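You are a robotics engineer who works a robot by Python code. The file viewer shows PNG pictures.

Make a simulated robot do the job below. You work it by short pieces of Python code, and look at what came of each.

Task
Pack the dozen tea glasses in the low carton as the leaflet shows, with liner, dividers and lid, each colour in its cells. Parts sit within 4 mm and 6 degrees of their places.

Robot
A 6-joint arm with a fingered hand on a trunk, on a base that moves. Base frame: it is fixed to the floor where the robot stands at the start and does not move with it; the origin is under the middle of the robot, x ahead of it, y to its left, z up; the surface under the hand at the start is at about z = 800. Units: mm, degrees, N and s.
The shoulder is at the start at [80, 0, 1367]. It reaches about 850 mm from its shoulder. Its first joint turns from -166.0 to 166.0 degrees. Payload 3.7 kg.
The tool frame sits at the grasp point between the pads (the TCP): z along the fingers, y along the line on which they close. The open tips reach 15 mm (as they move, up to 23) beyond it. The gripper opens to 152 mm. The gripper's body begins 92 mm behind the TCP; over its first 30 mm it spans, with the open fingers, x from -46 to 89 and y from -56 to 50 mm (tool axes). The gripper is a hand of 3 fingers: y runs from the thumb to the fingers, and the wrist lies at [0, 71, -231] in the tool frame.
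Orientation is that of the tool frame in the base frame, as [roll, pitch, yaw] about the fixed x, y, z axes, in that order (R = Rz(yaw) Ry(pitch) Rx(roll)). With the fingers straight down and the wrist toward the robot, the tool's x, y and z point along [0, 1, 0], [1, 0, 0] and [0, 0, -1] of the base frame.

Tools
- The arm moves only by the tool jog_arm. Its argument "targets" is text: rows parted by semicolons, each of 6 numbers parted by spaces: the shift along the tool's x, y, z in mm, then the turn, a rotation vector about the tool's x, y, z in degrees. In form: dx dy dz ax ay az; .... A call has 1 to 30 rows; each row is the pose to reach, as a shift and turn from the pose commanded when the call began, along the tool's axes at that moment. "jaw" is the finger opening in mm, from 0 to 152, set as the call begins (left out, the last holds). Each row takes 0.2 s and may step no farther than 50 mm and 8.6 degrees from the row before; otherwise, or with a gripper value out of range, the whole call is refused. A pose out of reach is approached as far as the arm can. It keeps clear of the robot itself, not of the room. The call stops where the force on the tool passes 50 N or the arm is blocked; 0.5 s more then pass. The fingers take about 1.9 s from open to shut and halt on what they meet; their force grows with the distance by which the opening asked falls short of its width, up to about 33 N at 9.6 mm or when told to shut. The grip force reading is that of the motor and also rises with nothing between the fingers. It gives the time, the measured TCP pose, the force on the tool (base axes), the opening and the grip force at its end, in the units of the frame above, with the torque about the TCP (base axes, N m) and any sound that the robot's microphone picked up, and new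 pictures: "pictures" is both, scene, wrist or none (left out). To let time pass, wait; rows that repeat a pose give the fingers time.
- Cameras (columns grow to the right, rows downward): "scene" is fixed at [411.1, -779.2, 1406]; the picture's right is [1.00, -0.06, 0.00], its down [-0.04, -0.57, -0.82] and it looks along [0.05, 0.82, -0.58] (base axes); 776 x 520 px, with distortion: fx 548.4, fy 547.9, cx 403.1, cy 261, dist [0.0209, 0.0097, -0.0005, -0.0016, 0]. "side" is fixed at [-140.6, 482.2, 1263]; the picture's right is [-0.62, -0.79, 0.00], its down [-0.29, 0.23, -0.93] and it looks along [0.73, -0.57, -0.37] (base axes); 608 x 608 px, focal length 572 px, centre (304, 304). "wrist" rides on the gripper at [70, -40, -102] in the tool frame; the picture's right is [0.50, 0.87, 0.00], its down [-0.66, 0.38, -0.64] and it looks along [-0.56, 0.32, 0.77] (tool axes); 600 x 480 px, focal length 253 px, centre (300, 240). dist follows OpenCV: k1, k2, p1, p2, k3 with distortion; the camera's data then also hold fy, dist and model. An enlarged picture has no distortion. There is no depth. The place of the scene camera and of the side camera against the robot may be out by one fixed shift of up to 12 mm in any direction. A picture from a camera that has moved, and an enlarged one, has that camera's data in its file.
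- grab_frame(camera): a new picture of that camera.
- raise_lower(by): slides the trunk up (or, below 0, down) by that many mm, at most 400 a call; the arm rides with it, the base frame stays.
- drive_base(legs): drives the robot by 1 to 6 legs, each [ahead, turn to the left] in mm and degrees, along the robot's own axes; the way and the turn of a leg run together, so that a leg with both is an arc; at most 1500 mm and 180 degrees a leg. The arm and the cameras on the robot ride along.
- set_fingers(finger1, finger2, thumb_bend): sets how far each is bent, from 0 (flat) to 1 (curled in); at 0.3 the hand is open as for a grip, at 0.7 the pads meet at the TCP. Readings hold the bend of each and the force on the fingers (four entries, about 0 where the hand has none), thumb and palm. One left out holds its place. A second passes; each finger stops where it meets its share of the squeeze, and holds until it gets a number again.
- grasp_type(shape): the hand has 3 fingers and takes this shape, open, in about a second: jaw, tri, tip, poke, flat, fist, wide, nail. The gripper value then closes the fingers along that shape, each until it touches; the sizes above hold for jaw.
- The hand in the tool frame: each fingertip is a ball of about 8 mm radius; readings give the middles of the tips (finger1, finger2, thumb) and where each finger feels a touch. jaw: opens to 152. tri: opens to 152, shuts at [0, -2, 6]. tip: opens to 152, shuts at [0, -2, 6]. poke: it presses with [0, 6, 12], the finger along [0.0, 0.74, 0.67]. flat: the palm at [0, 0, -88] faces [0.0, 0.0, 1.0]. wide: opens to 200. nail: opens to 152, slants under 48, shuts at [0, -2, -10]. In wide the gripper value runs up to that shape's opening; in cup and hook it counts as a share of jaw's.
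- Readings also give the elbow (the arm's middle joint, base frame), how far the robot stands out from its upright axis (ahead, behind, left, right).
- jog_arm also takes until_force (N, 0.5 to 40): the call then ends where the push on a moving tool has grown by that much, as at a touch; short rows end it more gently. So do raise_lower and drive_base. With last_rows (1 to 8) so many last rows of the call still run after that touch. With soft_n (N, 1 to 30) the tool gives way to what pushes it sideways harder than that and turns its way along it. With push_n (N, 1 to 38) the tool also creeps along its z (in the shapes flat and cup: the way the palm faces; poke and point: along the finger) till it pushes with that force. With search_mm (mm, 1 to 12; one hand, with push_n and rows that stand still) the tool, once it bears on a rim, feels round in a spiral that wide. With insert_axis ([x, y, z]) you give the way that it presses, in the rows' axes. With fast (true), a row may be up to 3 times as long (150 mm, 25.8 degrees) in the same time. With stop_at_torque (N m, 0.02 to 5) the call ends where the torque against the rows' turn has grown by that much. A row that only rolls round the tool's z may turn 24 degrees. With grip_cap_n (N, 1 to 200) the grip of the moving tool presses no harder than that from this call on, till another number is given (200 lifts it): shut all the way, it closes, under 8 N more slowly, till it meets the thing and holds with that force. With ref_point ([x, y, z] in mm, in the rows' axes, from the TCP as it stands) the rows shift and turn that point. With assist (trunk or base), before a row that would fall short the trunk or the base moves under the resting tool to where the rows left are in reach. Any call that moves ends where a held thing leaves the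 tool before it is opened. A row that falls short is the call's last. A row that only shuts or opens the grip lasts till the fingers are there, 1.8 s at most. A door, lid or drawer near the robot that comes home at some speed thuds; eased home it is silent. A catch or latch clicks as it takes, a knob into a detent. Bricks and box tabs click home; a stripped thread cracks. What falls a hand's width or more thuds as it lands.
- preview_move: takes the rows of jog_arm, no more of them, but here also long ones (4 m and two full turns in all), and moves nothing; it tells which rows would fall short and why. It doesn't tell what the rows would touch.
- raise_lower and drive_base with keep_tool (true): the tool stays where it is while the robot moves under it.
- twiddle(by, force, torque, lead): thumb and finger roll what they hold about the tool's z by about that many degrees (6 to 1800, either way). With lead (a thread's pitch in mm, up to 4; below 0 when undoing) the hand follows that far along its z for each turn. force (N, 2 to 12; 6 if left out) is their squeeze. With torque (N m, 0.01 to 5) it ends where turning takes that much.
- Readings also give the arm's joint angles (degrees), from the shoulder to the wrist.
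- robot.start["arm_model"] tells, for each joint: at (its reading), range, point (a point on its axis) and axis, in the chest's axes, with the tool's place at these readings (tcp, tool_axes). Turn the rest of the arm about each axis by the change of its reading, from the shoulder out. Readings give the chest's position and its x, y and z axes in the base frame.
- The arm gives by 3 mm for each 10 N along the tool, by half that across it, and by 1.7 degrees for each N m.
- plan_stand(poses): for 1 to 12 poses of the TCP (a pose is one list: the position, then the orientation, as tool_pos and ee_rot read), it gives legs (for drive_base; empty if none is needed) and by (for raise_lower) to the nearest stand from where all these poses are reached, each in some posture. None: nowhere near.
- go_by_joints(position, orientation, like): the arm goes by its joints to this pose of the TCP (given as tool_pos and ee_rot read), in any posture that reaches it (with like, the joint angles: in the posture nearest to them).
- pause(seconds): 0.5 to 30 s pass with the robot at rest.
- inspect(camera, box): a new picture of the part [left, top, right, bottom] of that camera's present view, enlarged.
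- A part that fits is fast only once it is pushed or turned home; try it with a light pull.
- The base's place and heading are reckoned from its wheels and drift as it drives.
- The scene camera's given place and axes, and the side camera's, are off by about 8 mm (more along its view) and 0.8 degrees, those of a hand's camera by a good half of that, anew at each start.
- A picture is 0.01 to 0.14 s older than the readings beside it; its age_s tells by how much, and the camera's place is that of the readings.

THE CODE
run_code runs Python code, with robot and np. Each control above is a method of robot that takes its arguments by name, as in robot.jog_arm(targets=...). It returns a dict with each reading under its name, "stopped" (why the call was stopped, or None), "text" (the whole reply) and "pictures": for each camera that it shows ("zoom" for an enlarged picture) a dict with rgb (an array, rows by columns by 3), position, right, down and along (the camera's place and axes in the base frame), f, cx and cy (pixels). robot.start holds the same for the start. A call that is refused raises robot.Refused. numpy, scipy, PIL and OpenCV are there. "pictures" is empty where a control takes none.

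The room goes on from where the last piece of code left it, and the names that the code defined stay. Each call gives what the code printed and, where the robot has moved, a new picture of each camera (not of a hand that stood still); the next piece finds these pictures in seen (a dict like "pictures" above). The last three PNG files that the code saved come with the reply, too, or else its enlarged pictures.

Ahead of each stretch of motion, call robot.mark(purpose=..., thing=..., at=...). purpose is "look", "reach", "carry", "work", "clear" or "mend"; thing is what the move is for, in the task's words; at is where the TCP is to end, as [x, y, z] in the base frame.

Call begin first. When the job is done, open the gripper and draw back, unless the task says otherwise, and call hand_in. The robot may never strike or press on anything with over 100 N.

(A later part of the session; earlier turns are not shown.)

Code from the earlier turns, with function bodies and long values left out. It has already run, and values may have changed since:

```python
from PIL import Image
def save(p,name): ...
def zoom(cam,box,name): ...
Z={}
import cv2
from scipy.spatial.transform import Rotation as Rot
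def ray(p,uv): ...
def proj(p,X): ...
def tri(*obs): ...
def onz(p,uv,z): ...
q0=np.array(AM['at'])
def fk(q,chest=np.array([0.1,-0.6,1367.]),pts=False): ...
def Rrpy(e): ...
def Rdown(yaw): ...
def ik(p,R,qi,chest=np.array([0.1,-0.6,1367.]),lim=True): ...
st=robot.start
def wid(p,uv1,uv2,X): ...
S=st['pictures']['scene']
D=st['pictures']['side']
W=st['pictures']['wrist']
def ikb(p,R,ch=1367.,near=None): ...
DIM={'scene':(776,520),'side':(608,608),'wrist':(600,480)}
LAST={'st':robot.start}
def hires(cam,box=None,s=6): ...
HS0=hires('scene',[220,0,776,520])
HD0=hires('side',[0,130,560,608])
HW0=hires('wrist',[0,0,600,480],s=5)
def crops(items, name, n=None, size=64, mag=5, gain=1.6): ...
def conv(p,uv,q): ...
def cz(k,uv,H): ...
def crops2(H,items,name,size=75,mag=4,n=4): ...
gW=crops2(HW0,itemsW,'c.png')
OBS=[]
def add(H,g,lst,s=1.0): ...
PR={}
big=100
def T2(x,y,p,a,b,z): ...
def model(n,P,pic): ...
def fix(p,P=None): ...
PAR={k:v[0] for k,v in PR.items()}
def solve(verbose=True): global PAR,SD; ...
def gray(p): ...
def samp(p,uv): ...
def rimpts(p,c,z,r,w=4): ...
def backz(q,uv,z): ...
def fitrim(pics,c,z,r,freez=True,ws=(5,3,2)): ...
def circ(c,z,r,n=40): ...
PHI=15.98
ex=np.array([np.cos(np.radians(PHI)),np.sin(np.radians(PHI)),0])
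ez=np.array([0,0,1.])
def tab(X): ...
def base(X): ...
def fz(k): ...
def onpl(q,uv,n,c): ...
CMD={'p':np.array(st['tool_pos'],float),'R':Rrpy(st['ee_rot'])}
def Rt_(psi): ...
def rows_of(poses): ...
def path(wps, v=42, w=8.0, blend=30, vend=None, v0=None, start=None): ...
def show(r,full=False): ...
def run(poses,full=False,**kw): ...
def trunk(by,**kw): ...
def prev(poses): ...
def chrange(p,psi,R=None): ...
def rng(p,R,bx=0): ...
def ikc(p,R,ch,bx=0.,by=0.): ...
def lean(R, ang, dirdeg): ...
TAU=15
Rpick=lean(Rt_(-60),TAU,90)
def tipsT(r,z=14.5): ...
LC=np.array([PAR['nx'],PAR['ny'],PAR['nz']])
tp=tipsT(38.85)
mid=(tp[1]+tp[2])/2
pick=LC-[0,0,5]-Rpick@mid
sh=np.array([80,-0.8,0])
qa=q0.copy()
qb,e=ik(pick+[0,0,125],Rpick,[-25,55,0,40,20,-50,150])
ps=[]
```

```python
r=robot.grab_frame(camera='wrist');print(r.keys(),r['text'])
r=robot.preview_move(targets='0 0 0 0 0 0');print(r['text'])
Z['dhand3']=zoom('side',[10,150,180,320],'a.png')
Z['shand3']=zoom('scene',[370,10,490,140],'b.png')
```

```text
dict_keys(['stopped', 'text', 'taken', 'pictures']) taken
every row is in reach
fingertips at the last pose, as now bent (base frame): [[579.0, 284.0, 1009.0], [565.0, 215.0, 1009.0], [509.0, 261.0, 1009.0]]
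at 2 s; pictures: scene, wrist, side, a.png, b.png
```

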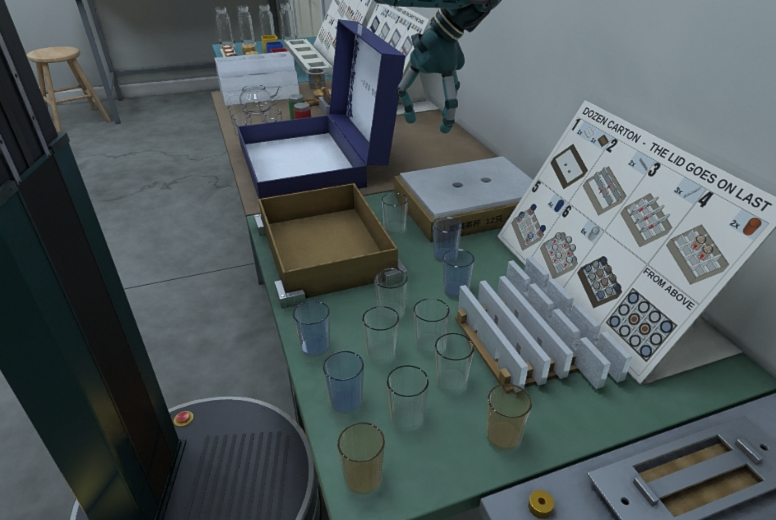

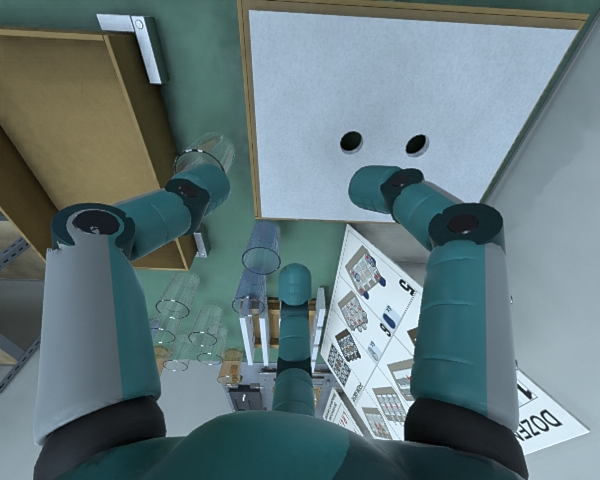

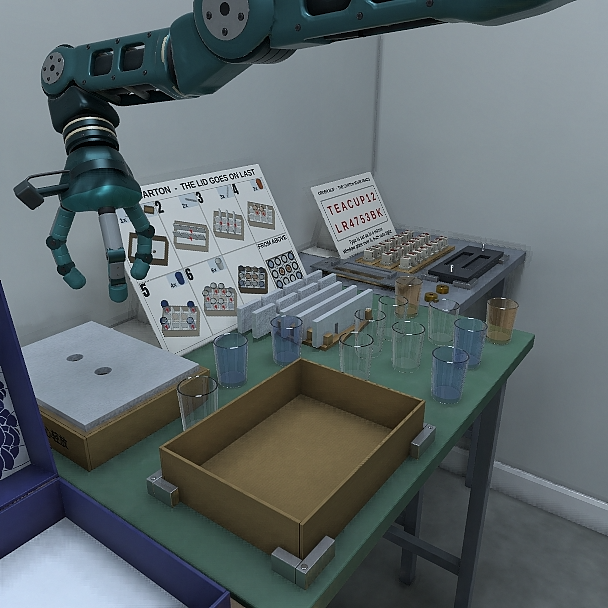

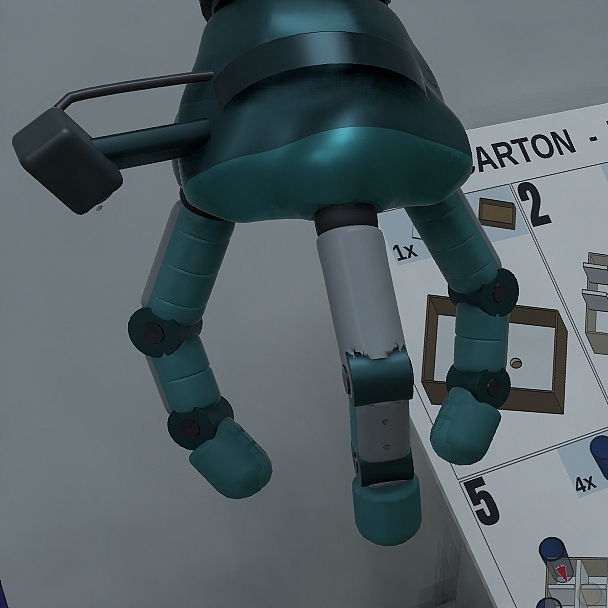

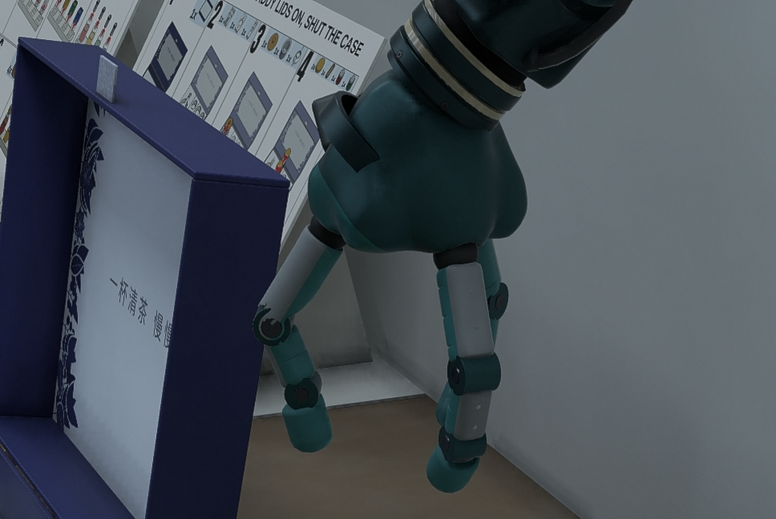

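```python
r=robot.preview_move(targets='0 0 0 0 0 0');print(r['text'])
HW1=hires('wrist',[0,0,600,400],s=4)
solve(False)
def predict(H,names,name,size=75,mag=4,n=4):
    q=fix(H);items=[(k,proj(q,model(k,PAR,H))) for k in names]
    items=[(k,c) for k,c in items if 0<c[0]<H['rgb'].shape[1] and 0<c[1]<H['rgb'].shape[0]]
    crops([(H,c,k,[c]) for k,c in items],name,n=n,size=size,mag=mag,gain=None)
    org={k:(np.array([int(round(c[0]))-size//2,int(round(c[1]))-size//2]),i) for i,(k,c) in enumerate(items)}
    def get(k,u,v):
        o,i=org[k];return o+(np.array([u,v],float)-np.array([i%n,i//n])*int(size*mag))/mag
    return get
g=predict(HW1,['carB','carC','scrB','scrC','lin1','lin2','lin3','lfBLi','h1','h2','lfTL','flrC','s1bn','s1an','s2bn','l2bn'],'a.png',size=100,mag=3)
Image.fromarray(HW1['rgb']).resize((1200,int(HW1['rgb'].shape[0]*1200/HW1['rgb'].shape[1]))).save('b.png')
```

```text
every row is in reach
fingertips at the last pose, as now bent (base frame): [[579.0, 284.0, 1009.0], [565.0, 215.0, 1009.0], [509.0, 261.0, 1009.0]]
rms 0.43 []
at 2 s; pictures: scene, wrist, side, a.png, b.png
```

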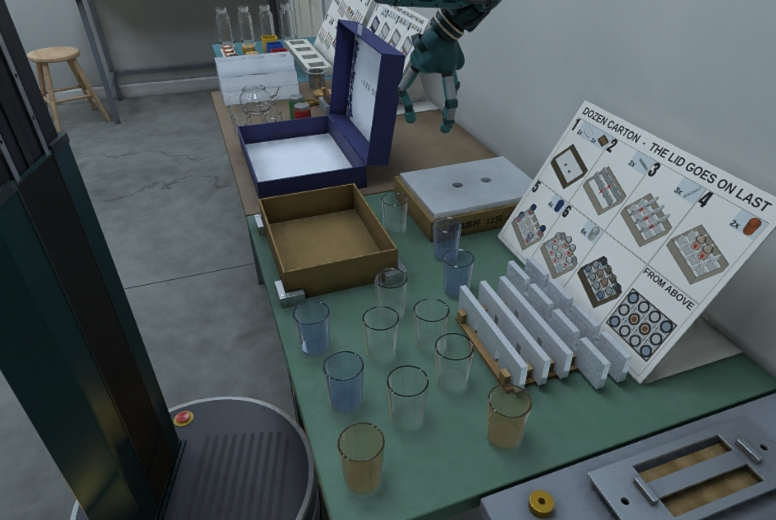

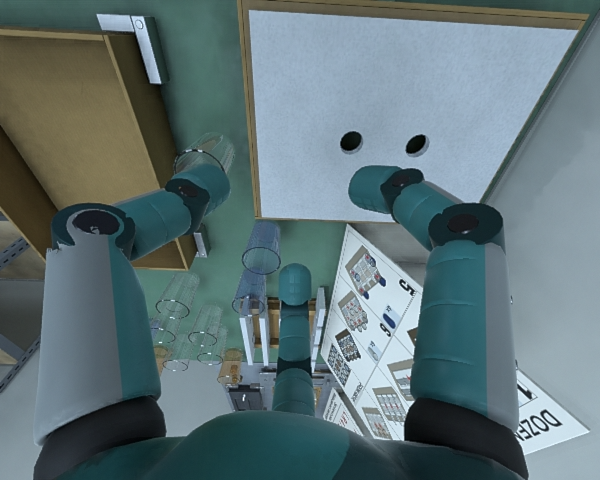

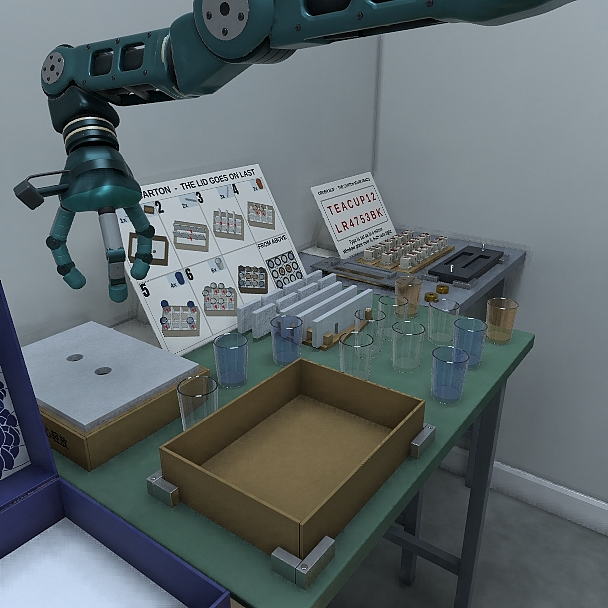

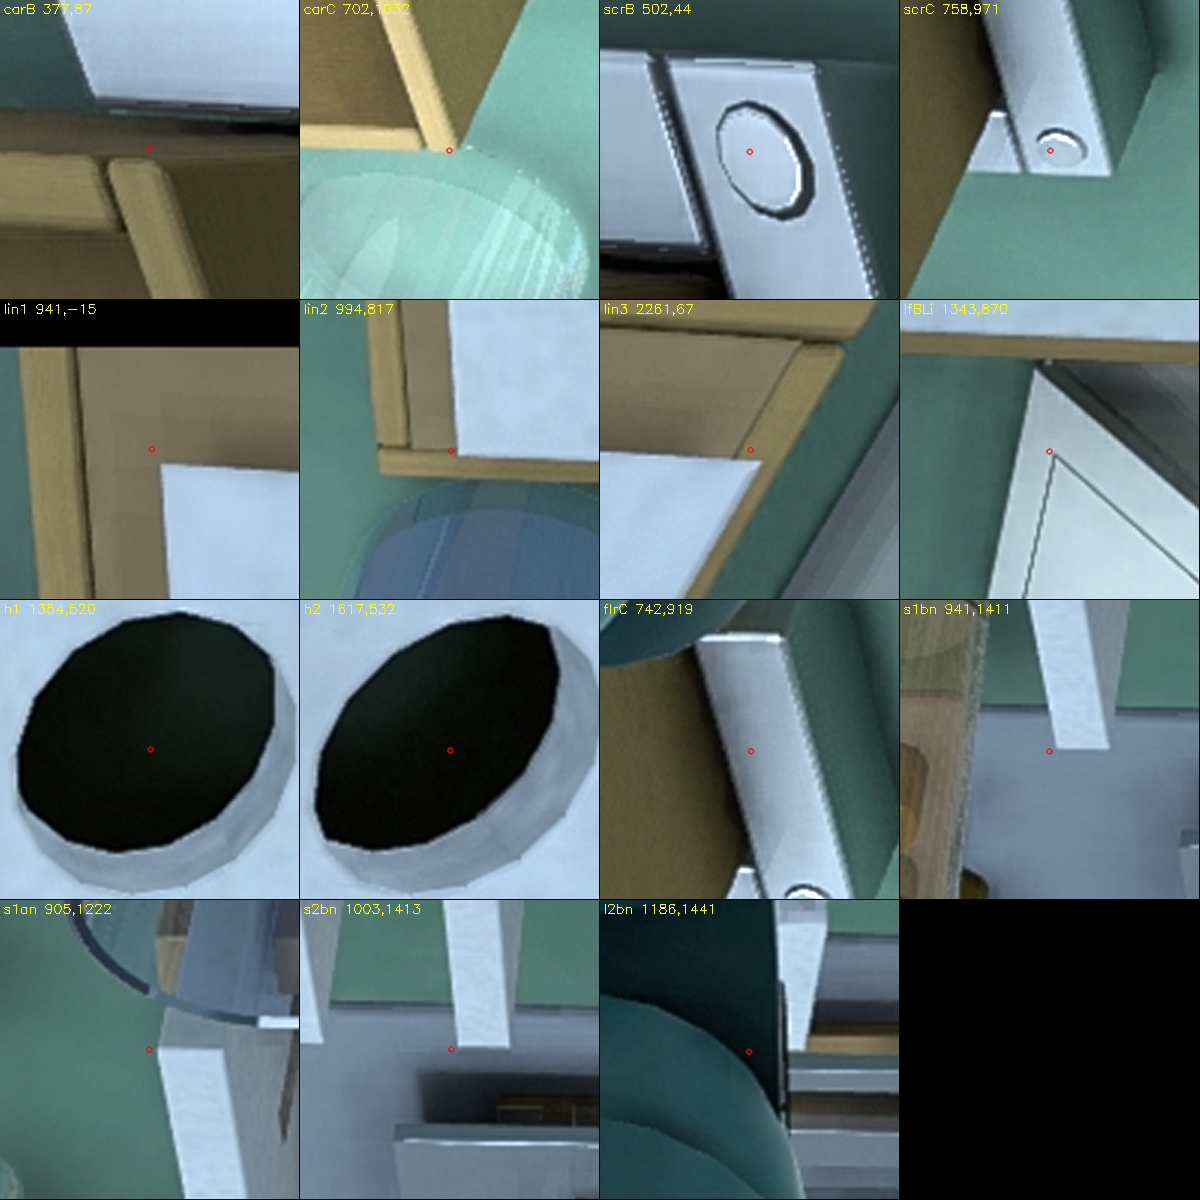

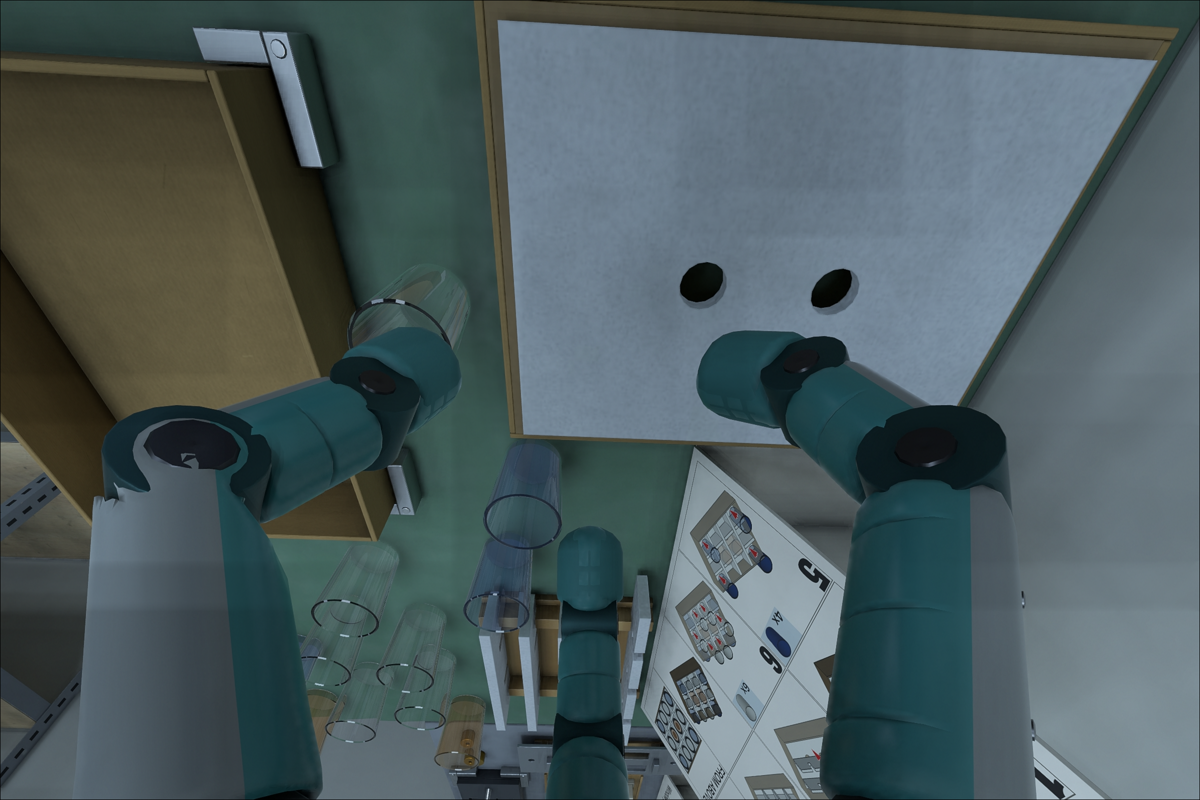

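```python
add(HW1,g,[('carB','carB',161,160),('carC','carC',460,151),('scrB','scrB',760,158),('scrC','scrC',1060,148),('lin1','lin1',161,463),('lin2','lin2',458,455),('lin3','lin3',763,462),('lfBLi','lfBLi',1055,455),('s1bn','s1bn',1057,748),('s1bn','s1bf',1110,749),('s1an','s1an',158,1047),('s1an','s1af',223,1049),('s2bn','s2bn',458,1047),('s2bn','s2bf',510,1048),('l2bn','l2bf',806,1049),('lin2','lid2',378,474),('lin3','lie3',847,346),('lin2','lii2',410,447)],0.8)
add(HW1,g,[('h1','h1',157,754),('h2','h2',458,756)],1.2)
add(HW0,gW,[('lin2','lid2',902,154),('lin2','lii2',958,126)])
for u,n in [((521,853),'lie1'),((513,846),'lii1'),((1266,449),'lid2'),((543,1059),'lib1')]: OBS.append((HD0,n,np.array(u,float)+[0,1000],2.0))
PR.update(dx=(641,big),dy=(273,big),dp=(16,5),dw=(209,big),dl=(277,big),dz=(849,big),dh=(50,10))
_model=model
def model(n,P,pic):
    if n[:3] in('lid','lie','lii','lib'):
        a,b={'1':(-1,1),'2':(-1,-1),'3':(1,1),'4':(1,-1)}[n[3]]
        return T2(P['dx'],P['dy'],P['dp'],a*(P['dl']/2-(3 if n[2]=='i' else 0)),b*(P['dw']/2-(3 if n[2] in 'ie' else 0)),P['dz']-(P['dh'] if n[2]=='b' else 0))
    X=_model(n,P,pic)
    if X is not None and n[:2] in('th','f1','f2') and 'pk' in pic: X=X+np.array([P[pic['pk']+f't{i}'] for i in range(3)])
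    return X
_fix=fix
def fix(p,P=None):
    P=P or PAR;q=_fix(p,P)
    if p['cam']=='wrist' and 'pk' in p and p['pk']+'t0' in P:
        k=p['pk'];Rr=Rot.from_rotvec(np.radians([P[k+f'r{i}'] for i in range(3)])).as_matrix();c=np.array(p['st']['tool_pos'])
        q.update(position=Rr@(q['position']-c)+c+np.array([P[k+f't{i}'] for i in range(3)]),right=Rr@q['right'],down=Rr@q['down'],along=Rr@q['along'])
    return q
def posenoise(k,*pics):
    for p in pics: p['pk']=k
    for i in range(3): PR[k+f't{i}']=(0,0.4);PR[k+f'r{i}']=(0,0.12);PAR.setdefault(k+f't{i}',0);PAR.setdefault(k+f'r{i}',0)
posenoise('P0',HW0,HS0,HD0);posenoise('P1',HW1)
for k,v in PR.items(): PAR.setdefault(k,v[0])
solve()
# finger 2 joints in the tool frame
s=LAST['st'];Rm=Rrpy(s['ee_rot']);pm=np.array(s['tool_pos'])
def totool(X): return Rm.T@(X-pm)
def fingerpl(q,uv,i,off):
    u=np.array([[.866,.5,0],[-.866,.5,0],[0,-1,0]][i]);lat=np.array([-u[1],u[0],0]);n=Rm@lat
    X=totool(onpl(q,uv,n,n@pm+off));return np.array([X@u,X[2]])
for nm,uv,off in [('f1 PIP',(152,333),-9.5),('f1 DIP',(189,428),-8.4),('f1 tip',(240,467),0),('f1 base',(205,205),0)]: print(nm,fingerpl(fz('dhand3'),uv,0,off))
for nm,uv,off in [('f2 PIP',(502,294),9.5),('f2 DIP',(496,386),8.4),('f2 tip',(460,437),0),('f2 base',(428,195),0)]: print(nm,fingerpl(fz('dhand3'),uv,1,off))
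for nm,uv,off in [('th PIP',(269,327),-9.5),('th DIP',(300,393),-8.4),('th tip',(311,431),0),('th base',(325,232),0)]: print(nm,fingerpl(fz('shand3'),uv,2,off))
print([totool(np.array(v,float)) for v in [[579.0, 284.0, 1009.0], [565.0, 215.0, 1009.0], [509.0, 261.0, 1009.0]]])
```

```text
rms 0.54 [('wrist', 'lii2', [-2.1, 1.2]), ('side', 'lid2', [-1.7, -3.0])]
scenet0=-4.35(3.3) scener0=0.14(0.0) scenet1=4.89(2.1) scener1=0.89(0.1) scenet2=10.75(4.6) scener2=0.51(0.1) sidet0=-3.97(2.2) sider0=-0.66(0.0) sidet1=-0.06(1.7) sider1=-0.05(0.2) sidet2=11.20(2.9) sider2=-0.19(0.1) wristt0=4.07(0.5) wristr0=-0.15(0.1) wristt1=0.17(1.1) wristr1=-0.12(0.1) wristt2=-0.43(1.4) wristr2=0.41(0.2) cx=330.75(1.0) cy=122.93(1.0) cp=15.98(0.2) cw=200.30(0.8) cl=267.97(1.1) cz=862.93(1.9) cf=803.18(2.0) sx=107.28(0.5) sy=141.06(0.6) sz=822.72(1.9) nx=641.77(0.7) ny=272.88(0.5) np=15.99(0.2) nw=190.75(0.8) nl=258.61(1.1) nz=858.44(1.9) nt=9.65(0.2) hp=67.50(0.4) dt=10.06(0.1) sl=191.20(0.8) ll=258.67(1.1) sdz=857.43(1.9) ldz=857.35(1.9) rd=-3.07(0.4) zd=-21.44(1.7) wd=8.44(0.3) zT=-1.89(1.7) s1x=586.84(1.5) s1y=-175.46(2.0) s1p=15.98(0.2) s2x=621.26(1.5) s2y=-165.67(1.9) s2p=15.96(0.2) s3x=655.66(1.6) s3y=-155.78(1.9) s3p=15.98(0.2) l1x=690.02(1.6) l1y=-146.04(1.9) l1p=15.97(0.2) l2x=724.51(1.7) l2y=-136.24(1.9) l2p=15.97(0.2) lfTL_0=815.38(1.4) lfTL_1=179.14(1.1) lfTL_2=1063.62(1.8) lfBLi_0=677.94(1.0) lfBLi_1=130.03(0.9) lfBLi_2=811.13(2.0) dx=641.84(0.7) dy=272.48(0.6) dp=16.03(0.2) dw=209.95(0.9) dl=278.98(1.2) dz=847.95(1.9) dh=48.41(0.6) P0t0=0.15(0.4) P0r0=0.06(0.1) P0t1=-0.16(0.4) P0r1=-0.04(0.1) P0t2=0.02(0.3) P0r2=0.02(0.1) P1t0=-0.16(0.4) P1r0=-0.06(0.1) P1t1=0.16(0.4) P1r1=0.04(0.1) P1t2=0.00(0.3) P1r2=-0.05(0.1)
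f1 PIP [ 63.8 -44.2]
f1 DIP [56.9 -9.9]
f1 tip [45.   7.2]
f1 base [ 43.  -86.5]
f2 PIP [ 62.  -44.1]
f2 DIP [ 55.7 -10.5]
f2 tip [43.6  7.5]
f2 base [ 41.4 -83.1]
th PIP [ 66.4 -46.3]
th DIP [ 51.6 -14.9]
th tip [46.8  6.8]
th base [ 41.7 -88.3]
[array([35.7, 19.1,  6.3]), array([-34.7,  18.5,   6.1]), array([ -0.3, -45.3,   6.5])]
at 2 s; pictures: none, as the robot has not moved
```

```python
TAU=4
Rpick=lean(Rt_(-60),TAU,90)
LC=np.array([PAR['nx'],PAR['ny'],PAR['nz']])
tp=tipsT(39,16);mid=(tp[1]+tp[2])/2
pick=LC-[0,0,5]-Rpick@mid
print(tab(pick),rng(tab(pick),Rpick))
pa=pick+[0,0,100]
qb,e=ik(pa,Rpick,[-25,55,0,40,20,-50,150]);print(qb,e)
qa=np.array(LAST['st']['joint angles'])
for s_ in np.linspace(0,1,7):
    p,R,P=fk(qa+(qb-qa)*s_,pts=True);print(tab(p),'cam',tab(p+R@[70,-40,-102]),'wrist',tab(P[5]))
robot.mark(purpose='reach',thing='liner',at=[float(v) for v in pick])
def joints(p,R,like):
    e=Rot.from_matrix(R).as_euler('xyz',degrees=True)
    r=robot.go_by_joints(position=[float(v) for v in p],orientation=[float(v) for v in e],like=[float(v) for v in like])
    CMD.update(p=np.array(p,float),R=R.copy())
    if r['stopped']: print(r['text']);CMD.update(p=np.array(r['tool_pos'],float),R=Rrpy(r['ee_rot']))
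    return show(r,True)
r=joints(pa,Rpick,qb)
if not r['stopped']:
    r=show(robot.set_fingers(finger2=0.0,thumb_bend=0.0),True)
```

```text
[692.1  67.3 870.8] (1054, 1334, 149)
[-23.3  53.4   0.   46.7  12.5 -64.  154.2] 5.766835296668061e-13
[ 602.    89.  1015.1] cam [ 598.5  169.1 1117.4] wrist [ 665.7   56.1 1245.3]
[628.3  62.6 998.8] cam [ 645.7  157.6 1085.9] wrist [ 664.5   55.3 1237.1]
[645.2  43.3 989. ] cam [ 689.4  136.8 1067.8] wrist [ 661.5   54.3 1229.3]
[655.5  34.1 981.6] cam [ 724.4  110.3 1061.3] wrist [ 656.5   53.1 1221.9]
[664.   35.8 975. ] cam [ 747.9   81.9 1063. ] wrist [ 649.8   51.7 1215.1]
[675.2  47.8 970.2] cam [ 759.6   55.3 1068.8] wrist [ 641.2   50.  1208.8]
[692.1  67.3 970.8] cam [ 761.7   33.9 1075.4] wrist [ 630.9   48.1 1203.2]
t=4.5 stop=None tab=[691.2  67.8 970.8] psi=-60.1 err=[-0.9  0.5  0. ] rerr=[0.11, -0.06, -0.13] F=[0.  0.8 0.6] M=[0.0, 0.05, 0.02] w=59.7 g=0.0 ch=1367.0 q=[-23.3, 53.2, 0.0, 47.0, 12.5, -64.1, 154.2]
    bend [0.54, 0.54, 0.54] ff [0.1, 0.0, 0.0, 0.0, 0.0, 0.0] tips [[34.1, 19.3, 8.3], [-33.0, 18.6, 6.8], [-0.1, -38.9, 5.8]]
t=5.8 stop=None tab=[691.   67.7 971.1] psi=-59.8 err=[-1.1  0.4  0.3] rerr=[-0.08, 0.07, 0.15] F=[ 0.6 -0.8  0.1] M=[-0.03, 0.02, 0.0] w=114.9 g=0.0 ch=1367.0 q=[-23.3, 53.2, 0.0, 47.0, 12.5, -64.1, 154.0]
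    {'mean force': [-0.15, 0.22, -0.04]}
    bend [0.54, 0.12, 0.31] ff [0.1, 0.1, 0.1, 0.1, 0.0, 0.0] tips [[34.1, 19.3, 8.3], [-90.8, 53.0, -7.0], [0.0, -105.0, -7.4]]
at 6 s; pictures: scene, wrist, side
```

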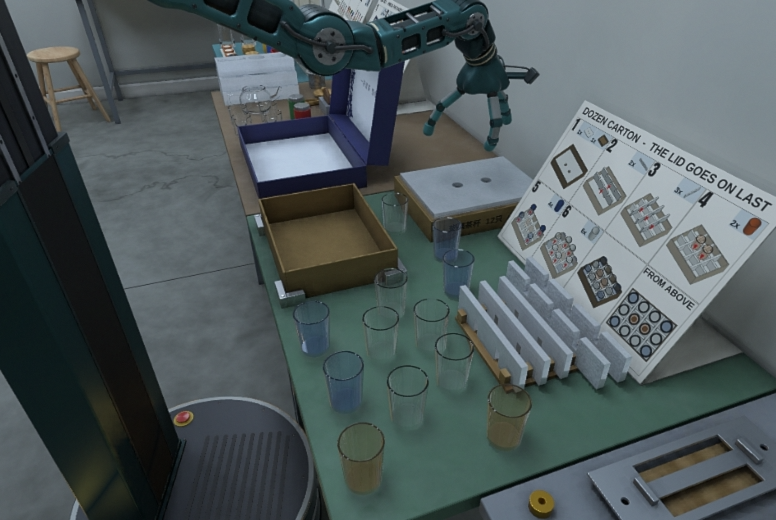

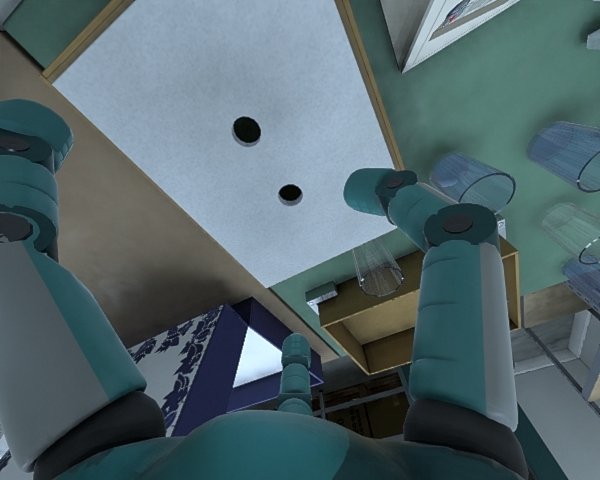

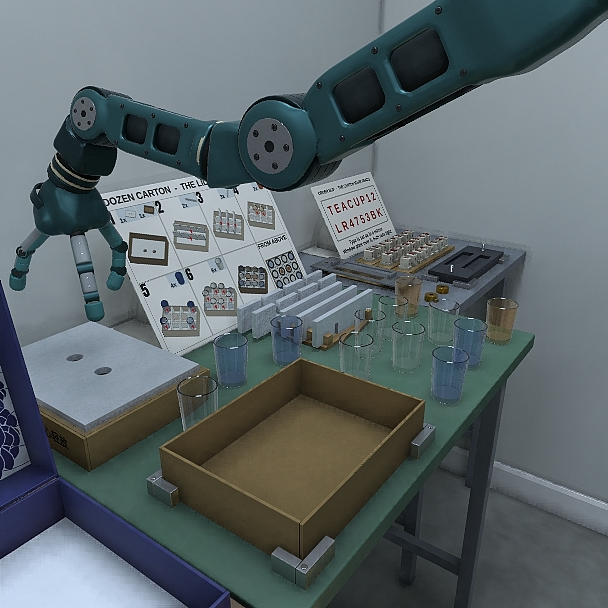

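```python
HW2=hires('wrist',[30,0,560,400],s=4);posenoise('P2',HW2)
g=predict(HW2,['lin1','lin3','lid3','lfBLi','h1','h2','carA','carB','carD','scrB','flrA','lid1'],'a.png',size=100,mag=3)
```

```text
at 6 s; pictures: a.png
```

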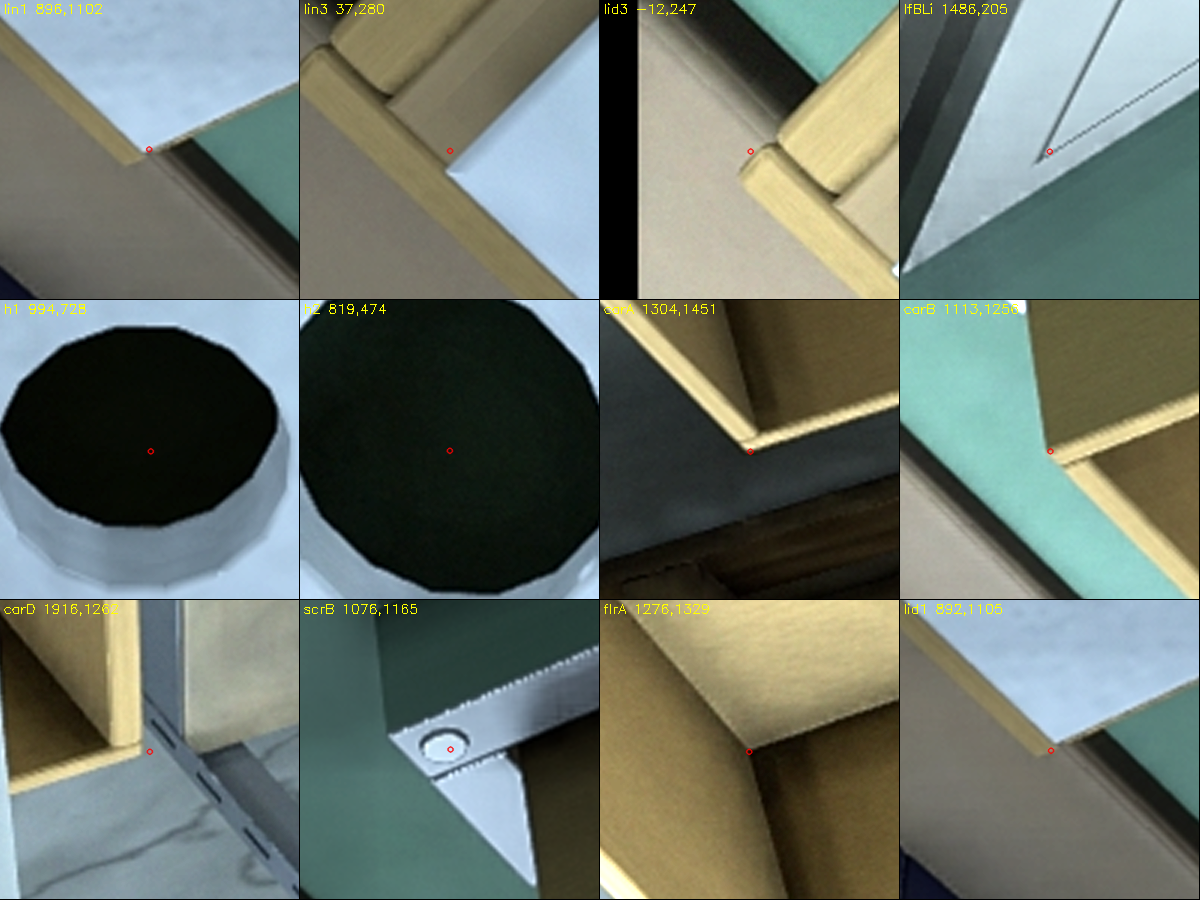

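```python
add(HW2,g,[('lin1','lin1',145,154),('lin3','lin3',447,172),('lid3','lid3',738,174),('lfBLi','lfBLi',1038,162),('h1','h1',144,456),('carA','carA',749,451),('carB','carB',1046,453),('carD','carD',142,756),('scrB','scrB',444,748),('flrA','flrA',749,748),('lid1','lid1',1042,757)],0.8)
solve()
TAU=9.5
Rpick=lean(Rt_(PAR['np']-PHI-60),TAU,90)
LC=np.array([PAR['nx'],PAR['ny'],PAR['nz']])
tp=tipsT(36.7,6.3);mid=(tp[1]+tp[2])/2
pick=LC-[0,0,3.8]-Rpick@mid
print(tab(pick),rng(tab(pick),Rpick))
robot.mark(purpose='reach',thing='liner',at=[float(v) for v in pick])
r=show(robot.set_fingers(finger1=0.425,finger2=0.549,thumb_bend=0.549),True)
r=trunk(-62)
r=run(path([(pick+[0,0,20],Rpick)],v=14,w=2.5),full=True)
```

```text
rms 0.59 [('wrist', 'lii2', [-2.2, 1.3]), ('side', 'lid2', [-2.0, -3.3])]
scenet0=-2.29(2.8) scener0=0.14(0.0) scenet1=4.08(1.9) scener1=0.80(0.1) scenet2=14.47(3.5) scener2=0.46(0.1) sidet0=-3.68(1.9) sider0=-0.66(0.0) sidet1=0.04(1.7) sider1=-0.15(0.1) sidet2=13.66(2.3) sider2=-0.22(0.1) wristt0=4.00(0.4) wristr0=-0.17(0.1) wristt1=-0.16(1.1) wristr1=-0.06(0.1) wristt2=0.13(1.3) wristr2=0.34(0.1) cx=331.55(0.8) cy=123.41(0.8) cp=16.08(0.1) cw=199.73(0.6) cl=266.99(0.9) cz=863.16(1.8) cf=803.46(1.9) sx=106.97(0.3) sy=140.59(0.4) sz=823.02(1.8) nx=641.30(0.4) ny=273.39(0.4) np=16.10(0.1) nw=190.16(0.6) nl=257.69(0.8) nz=858.63(1.8) nt=9.60(0.2) hp=67.13(0.4) dt=10.02(0.1) sl=190.61(0.6) ll=257.86(0.8) sdz=857.59(1.8) ldz=857.51(1.8) rd=-3.31(0.3) zd=-21.08(1.7) wd=8.30(0.2) zT=-1.67(1.7) s1x=587.39(1.2) s1y=-173.59(1.5) s1p=16.08(0.2) s2x=621.69(1.2) s2y=-163.76(1.5) s2p=16.06(0.2) s3x=655.95(1.2) s3y=-153.85(1.4) s3p=16.08(0.2) l1x=690.19(1.2) l1y=-144.09(1.4) l1p=16.07(0.1) l2x=724.56(1.2) l2y=-134.26(1.4) l2p=16.07(0.2) lfTL_0=814.59(0.9) lfTL_1=180.25(0.8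) lfTL_2=1063.17(1.7) lfBLi_0=677.60(0.6) lfBLi_1=131.11(0.7) lfBLi_2=811.50(1.9) dx=641.33(0.4) dy=273.14(0.4) dp=16.12(0.1) dw=209.27(0.7) dl=277.97(0.9) dz=848.41(1.8) dh=48.41(0.6) P0t0=0.15(0.3) P0r0=0.08(0.1) P0t1=-0.19(0.3) P0r1=-0.01(0.1) P0t2=0.05(0.3) P0r2=0.03(0.1) P1t0=-0.36(0.3) P1r0=-0.03(0.1) P1t1=0.45(0.3) P1r1=0.03(0.1) P1t2=-0.02(0.3) P1r2=-0.02(0.1) P2t0=0.17(0.4) P2r0=0.02(0.1) P2t1=-0.22(0.4) P2r1=0.05(0.1) P2t2=-0.01(0.3) P2r2=-0.04(0.1)
[691.8  69.2 864.1] (1054, 1319, 153)
t=7.1 stop=None tab=[691.   67.7 971.1] psi=-59.8 err=[-1.1  0.4  0.3] rerr=[-0.08, 0.07, 0.15] F=[-0.5  0.   0.1] M=[-0.01, -0.03, -0.01] w=79.6 g=0.1 ch=1367.0 q=[-23.3, 53.2, 0.0, 47.0, 12.5, -64.1, 154.0]
    {'mean force': [-0.37, -0.32, 0.07]}
    bend [0.42, 0.5, 0.54] ff [0.0, 0.0, 0.0, 0.0, 0.0, 0.0] tips [[53.3, 31.3, 5.9], [-38.7, 22.4, 8.5], [-0.8, -48.2, 9.1]]
t=8.4 stop=None tab=[692.5  67.8 909.6] psi=-59.8 err=[0.4 0.5 0.8] rerr=[-0.07, -0.16, 0.17] F=[-0.2 -0.5 -0.2] M=[-0.01, -0.02, -0.03] w=72.7 g=0.0 ch=1304.6 q=[-23.2, 53.4, 0.0, 46.6, 12.5, -64.0, 154.0]
t=9.3 stop=None tab=[692.3  68.7 885.6] psi=-59.5 err=[ 0.4 -0.5  1.5] rerr=[0.32, 0.07, 0.07] F=[ 0.3 -0.1 -1.1] M=[-0.02, -0.03, 0.0] w=72.7 g=0.2 ch=1304.6 q=[-25.5, 54.6, 0.0, 39.1, 6.8, -58.3, 154.8]
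    {"joints allow a turn about the tool's z of": [10.0, -20.0]}
    bend [0.42, 0.54, 0.54] ff [0.0, 0.0, 0.0, 0.1, 0.0, 0.1] tips [[53.3, 31.3, 5.9], [-33.5, 19.1, 5.5], [-0.2, -39.6, 6.3]]
at 9 s; pictures: scene, wrist, side
```

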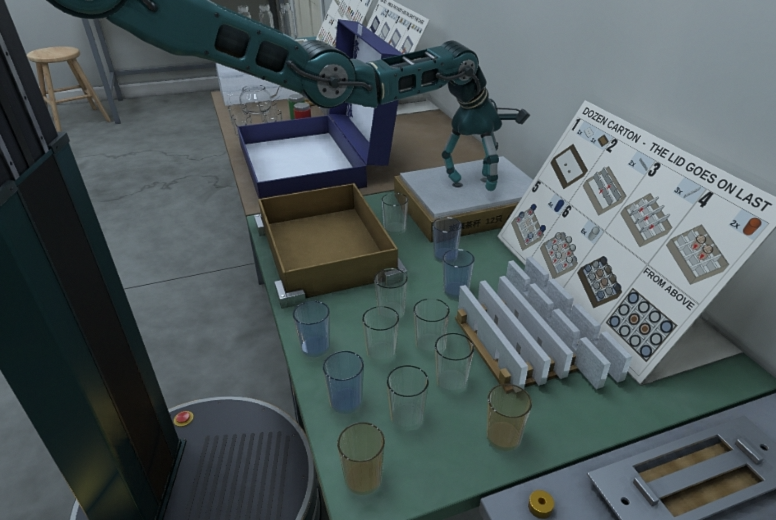

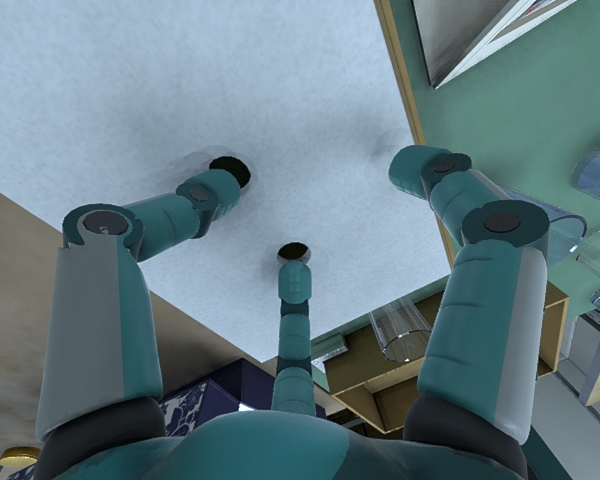

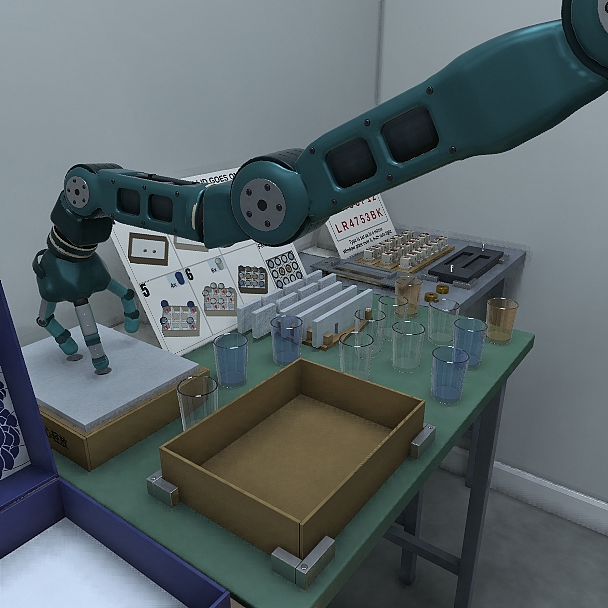

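```python
def zp(cam,box):
    p=robot.inspect(camera=cam,box=[int(v) for v in box])['pictures']['zoom'];p.update(cam=cam,st=LAST['st']);p['cx']-=0.5;p['cy']-=0.5;return p
def zat(cam,X,half):
    # enlargement around a base point
    ref={'scene':S,'side':D}.get(cam)
    if ref is None:
        s=LAST['st'];Rm=Rrpy(s['ee_rot']);ref=dict(position=np.array(s['tool_pos'])+Rm@WC[0],right=Rm@WC[1],down=Rm@WC[2],along=Rm@WC[3],f=252.6,cx=300,cy=240,cam='wrist')
    u,v=proj(fix(ref),X);Wd,Hd=DIM[cam];hx,hy=half*Wd/Hd,half
    u=np.clip(u,hx,Wd-hx);v=np.clip(v,hy,Hd-hy)
    return zp(cam,[u-hx,v-hy,u+hx,v+hy])
R00=Rrpy(st['ee_rot']);WC=[R00.T@(W['position']-np.array(st['tool_pos']))]+[R00.T@W[k] for k in('right','down','along')]
def tipsW():
    s=LAST['st'];return np.array(s['fingertips'])@Rrpy(s['ee_rot']).T+np.array(s['tool_pos'])
def ball(q,X,r=8):
    d=X-q['position'];d/=np.linalg.norm(d);a=np.cross(d,ez);a/=np.linalg.norm(a);b=np.cross(d,a);t=np.linspace(0,2*np.pi,30)
    return X+r*(np.outer(np.cos(t),a)+np.outer(np.sin(t),b))
def over(p,lines=(),balls=(),name=None,gain=1.4):
    q=fix(p);im=(p['rgb'].astype(np.float32)*gain).clip(0,255).astype(np.uint8).copy()
    for L,col in [(l,(255,0,0)) for l in lines]+[(ball(q,b),(255,255,0)) for b in balls]:
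        uv=proj(q,L)
        if np.abs(uv).max()<1e4: cv2.polylines(im,[(uv*16).astype(np.int32)],False,col,1,cv2.LINE_AA,4)
    if name: Image.fromarray(im).save(name)
    return im
hs=[model(k,PAR,None) for k in('h1','h2')];T=tipsW();print(tab(T),tab(hs))
HL=[circ(h,h[2],12) for h in hs]
PS3=zat('scene',LC+[0,0,25],43);PD3=zat('side',LC+[0,0,25],50);PW3=zat('wrist',LC+[0,0,5],80)
for p,n in((PS3,'a.png'),(PD3,'b.png'),(PW3,'c.png')): over(p,HL,T,n)
```

```text
[[692.    6.7 889.6]
 [658.9  86.9 877.1]
 [726.4  87.5 876.1]] [[658.2  86.2 858.6]
 [725.3  86.3 858.6]]
at 9 s; pictures: a.png, b.png, c.png
```

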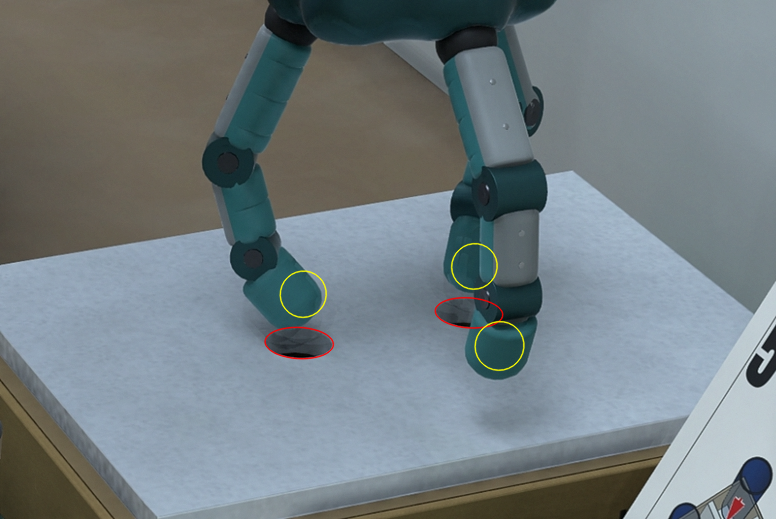

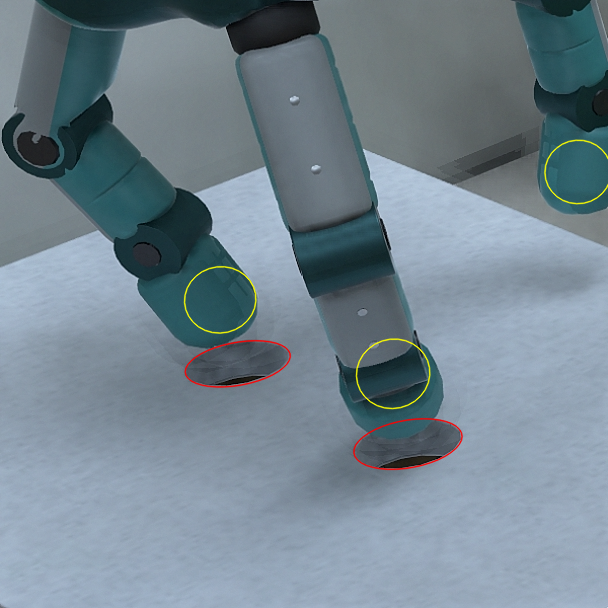

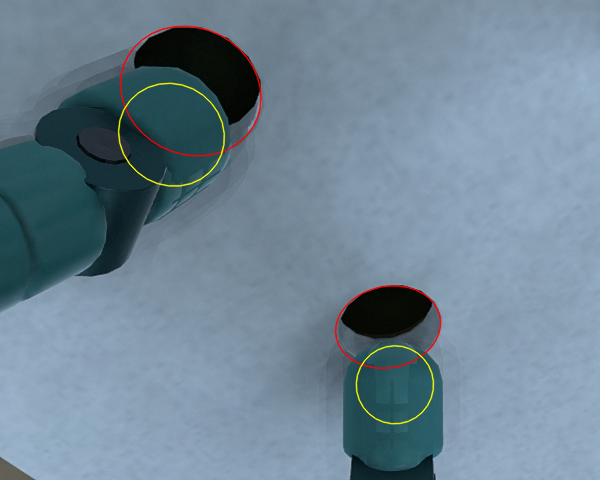

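```python
r=show(robot.set_fingers(finger2=0.565,thumb_bend=0.567),True)
T=tipsW();m=(T[1]+T[2])/2;print(tab(T))
d=LC+base([0,-0.6,-3.8])-m;print(tab(d))
p0=CMD['p'].copy()
r=run([(p0+d*[1,1,0.2],CMD['R']),(p0+d*[1,1,0.42],CMD['R']),(p0+d*[1,1,0.6],CMD['R']),(p0+d*[1,1,0.74],CMD['R']),(p0+d*[1,1,0.84],CMD['R']),(p0+d*[1,1,0.93],CMD['R']),(p0+d,CMD['R'])],until_force=3,full=True)
T=tipsW();print(tab(T));print(r['text'])
for p,n in((zat('scene',LC+[0,0,15],43),'a.png'),(zat('side',LC+[0,0,15],50),'b.png'),(zat('wrist',LC,80),'c.png')): over(p,HL,T,n)
```

```text
t=10.2 stop=None tab=[692.4  68.4 885.7] psi=-59.5 err=[ 0.6 -0.8  1.6] rerr=[0.32, 0.07, 0.07] F=[0.3 0.6 0.8] M=[-0.0, 0.02, -0.01] w=69.4 g=0.1 ch=1304.6 q=[-25.5, 54.5, 0.0, 39.3, 6.9, -58.3, 154.8]
    {'mean force': [0.09, -0.2, -0.14]}
    bend [0.42, 0.56, 0.56] ff [0.0, 0.0, 0.1, 0.1, 0.1, 0.1] tips [[53.3, 31.3, 5.9], [-31.8, 18.3, 5.9], [-0.6, -34.6, 6.3]]
[[692.1   6.5 889.7]
 [660.6  85.5 877. ]
 [722.   85.1 876.6]]
[  0.5   0.4 -22. ]
t=12.2 stop=stopped in row 7: the force on the tool changed by as much as was asked; the commanded pose now lies on the row's line, as far along as the tool got tab=[691.3  69.2 864.7] psi=-59.5 err=[0. 0. 0.] rerr=[0.0, 0.0, 0.0] F=[0.4 0.6 0. ] M=[0.01, -0.01, 0.01] w=69.4 g=0.0 ch=1304.6 q=[-25.5, 55.7, 0.0, 32.5, 7.4, -52.8, 154.0]
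    {"joints allow a turn about the tool's z of": [10.0, -10.0], 'stopped in row 7': "the force on the tool changed by as much as was asked; the commanded pose now lies on the row's line, as far along as the tool got"}
    bend [0.42, 0.56, 0.56] ff [0.0, 0.2, 0.0, 0.0, 0.1, 0.0] tips [[53.3, 31.3, 5.9], [-31.8, 18.3, 5.9], [-0.6, -34.6, 6.3]]
time: 12.2
tool_pos: [645.5, 256.8, 864.7]
ee_rot: [175.3, -7.9, -43.5]
force: [0.2, 0.7, 0.0]
wrist_torque: [0.01, -0.01, 0.01]
width: 69.4
gripper_force: 0.0
shape: fingers
bend: [0.42, 0.56, 0.56]
finger forces: [0.0, 0.2, 0.0, 0.0, 0.1, 0.0]
fingertips: [[53.3, 31.3, 5.9], [-31.8, 18.3, 5.9], [-0.6, -34.6, 6.3]]
joint angles: [-25.5, 55.7, 0.0, 32.5, 7.4, -52.8, 154.0]
elbow: [354.6, 130.2, 11
[[691.    7.2 868.7]
 [659.4  86.3 856. ]
 [720.8  85.9 855.6]]
time: 12.2
tool_pos: [645.5, 256.8, 864.7]
ee_rot: [175.3, -7.9, -43.5]
force: [0.2, 0.7, 0.0]
wrist_torque: [0.01, -0.01, 0.01]
width: 69.4
gripper_force: 0.0
shape: fingers
bend: [0.42, 0.56, 0.56]
finger forces: [0.0, 0.2, 0.0, 0.0, 0.1, 0.0]
fingertips: [[53.3, 31.3, 5.9], [-31.8, 18.3, 5.9], [-0.6, -34.6, 6.3]]
joint angles: [-25.5, 55.7, 0.0, 32.5, 7.4, -52.8, 154.0]
elbow: [354.6, 130.2, 1142.6]
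joints allow a turn about the tool's z of: [10.0, -10.0]
trunk travel left (down, up): [-666.0, 174.0]
robot x, y, heading: [-3.3, -1.7, -0.1]
stands out: [748.0, 268.0, 326.0, 304.0]
chest position: [-0.4, 1.0, 1304.6]
chest axes: [[1.0, 0.0, 0.0], [0.0, 1.0, -0.0001], [0.0, 0.0001, 1.0]]
stopped in row 7: the force on the tool changed by as much as was asked; the commanded pose now lies on the row's line, as far along as the tool got
at 12 s; pictures: scene, wrist, side, a.png, b.png, c.png
```

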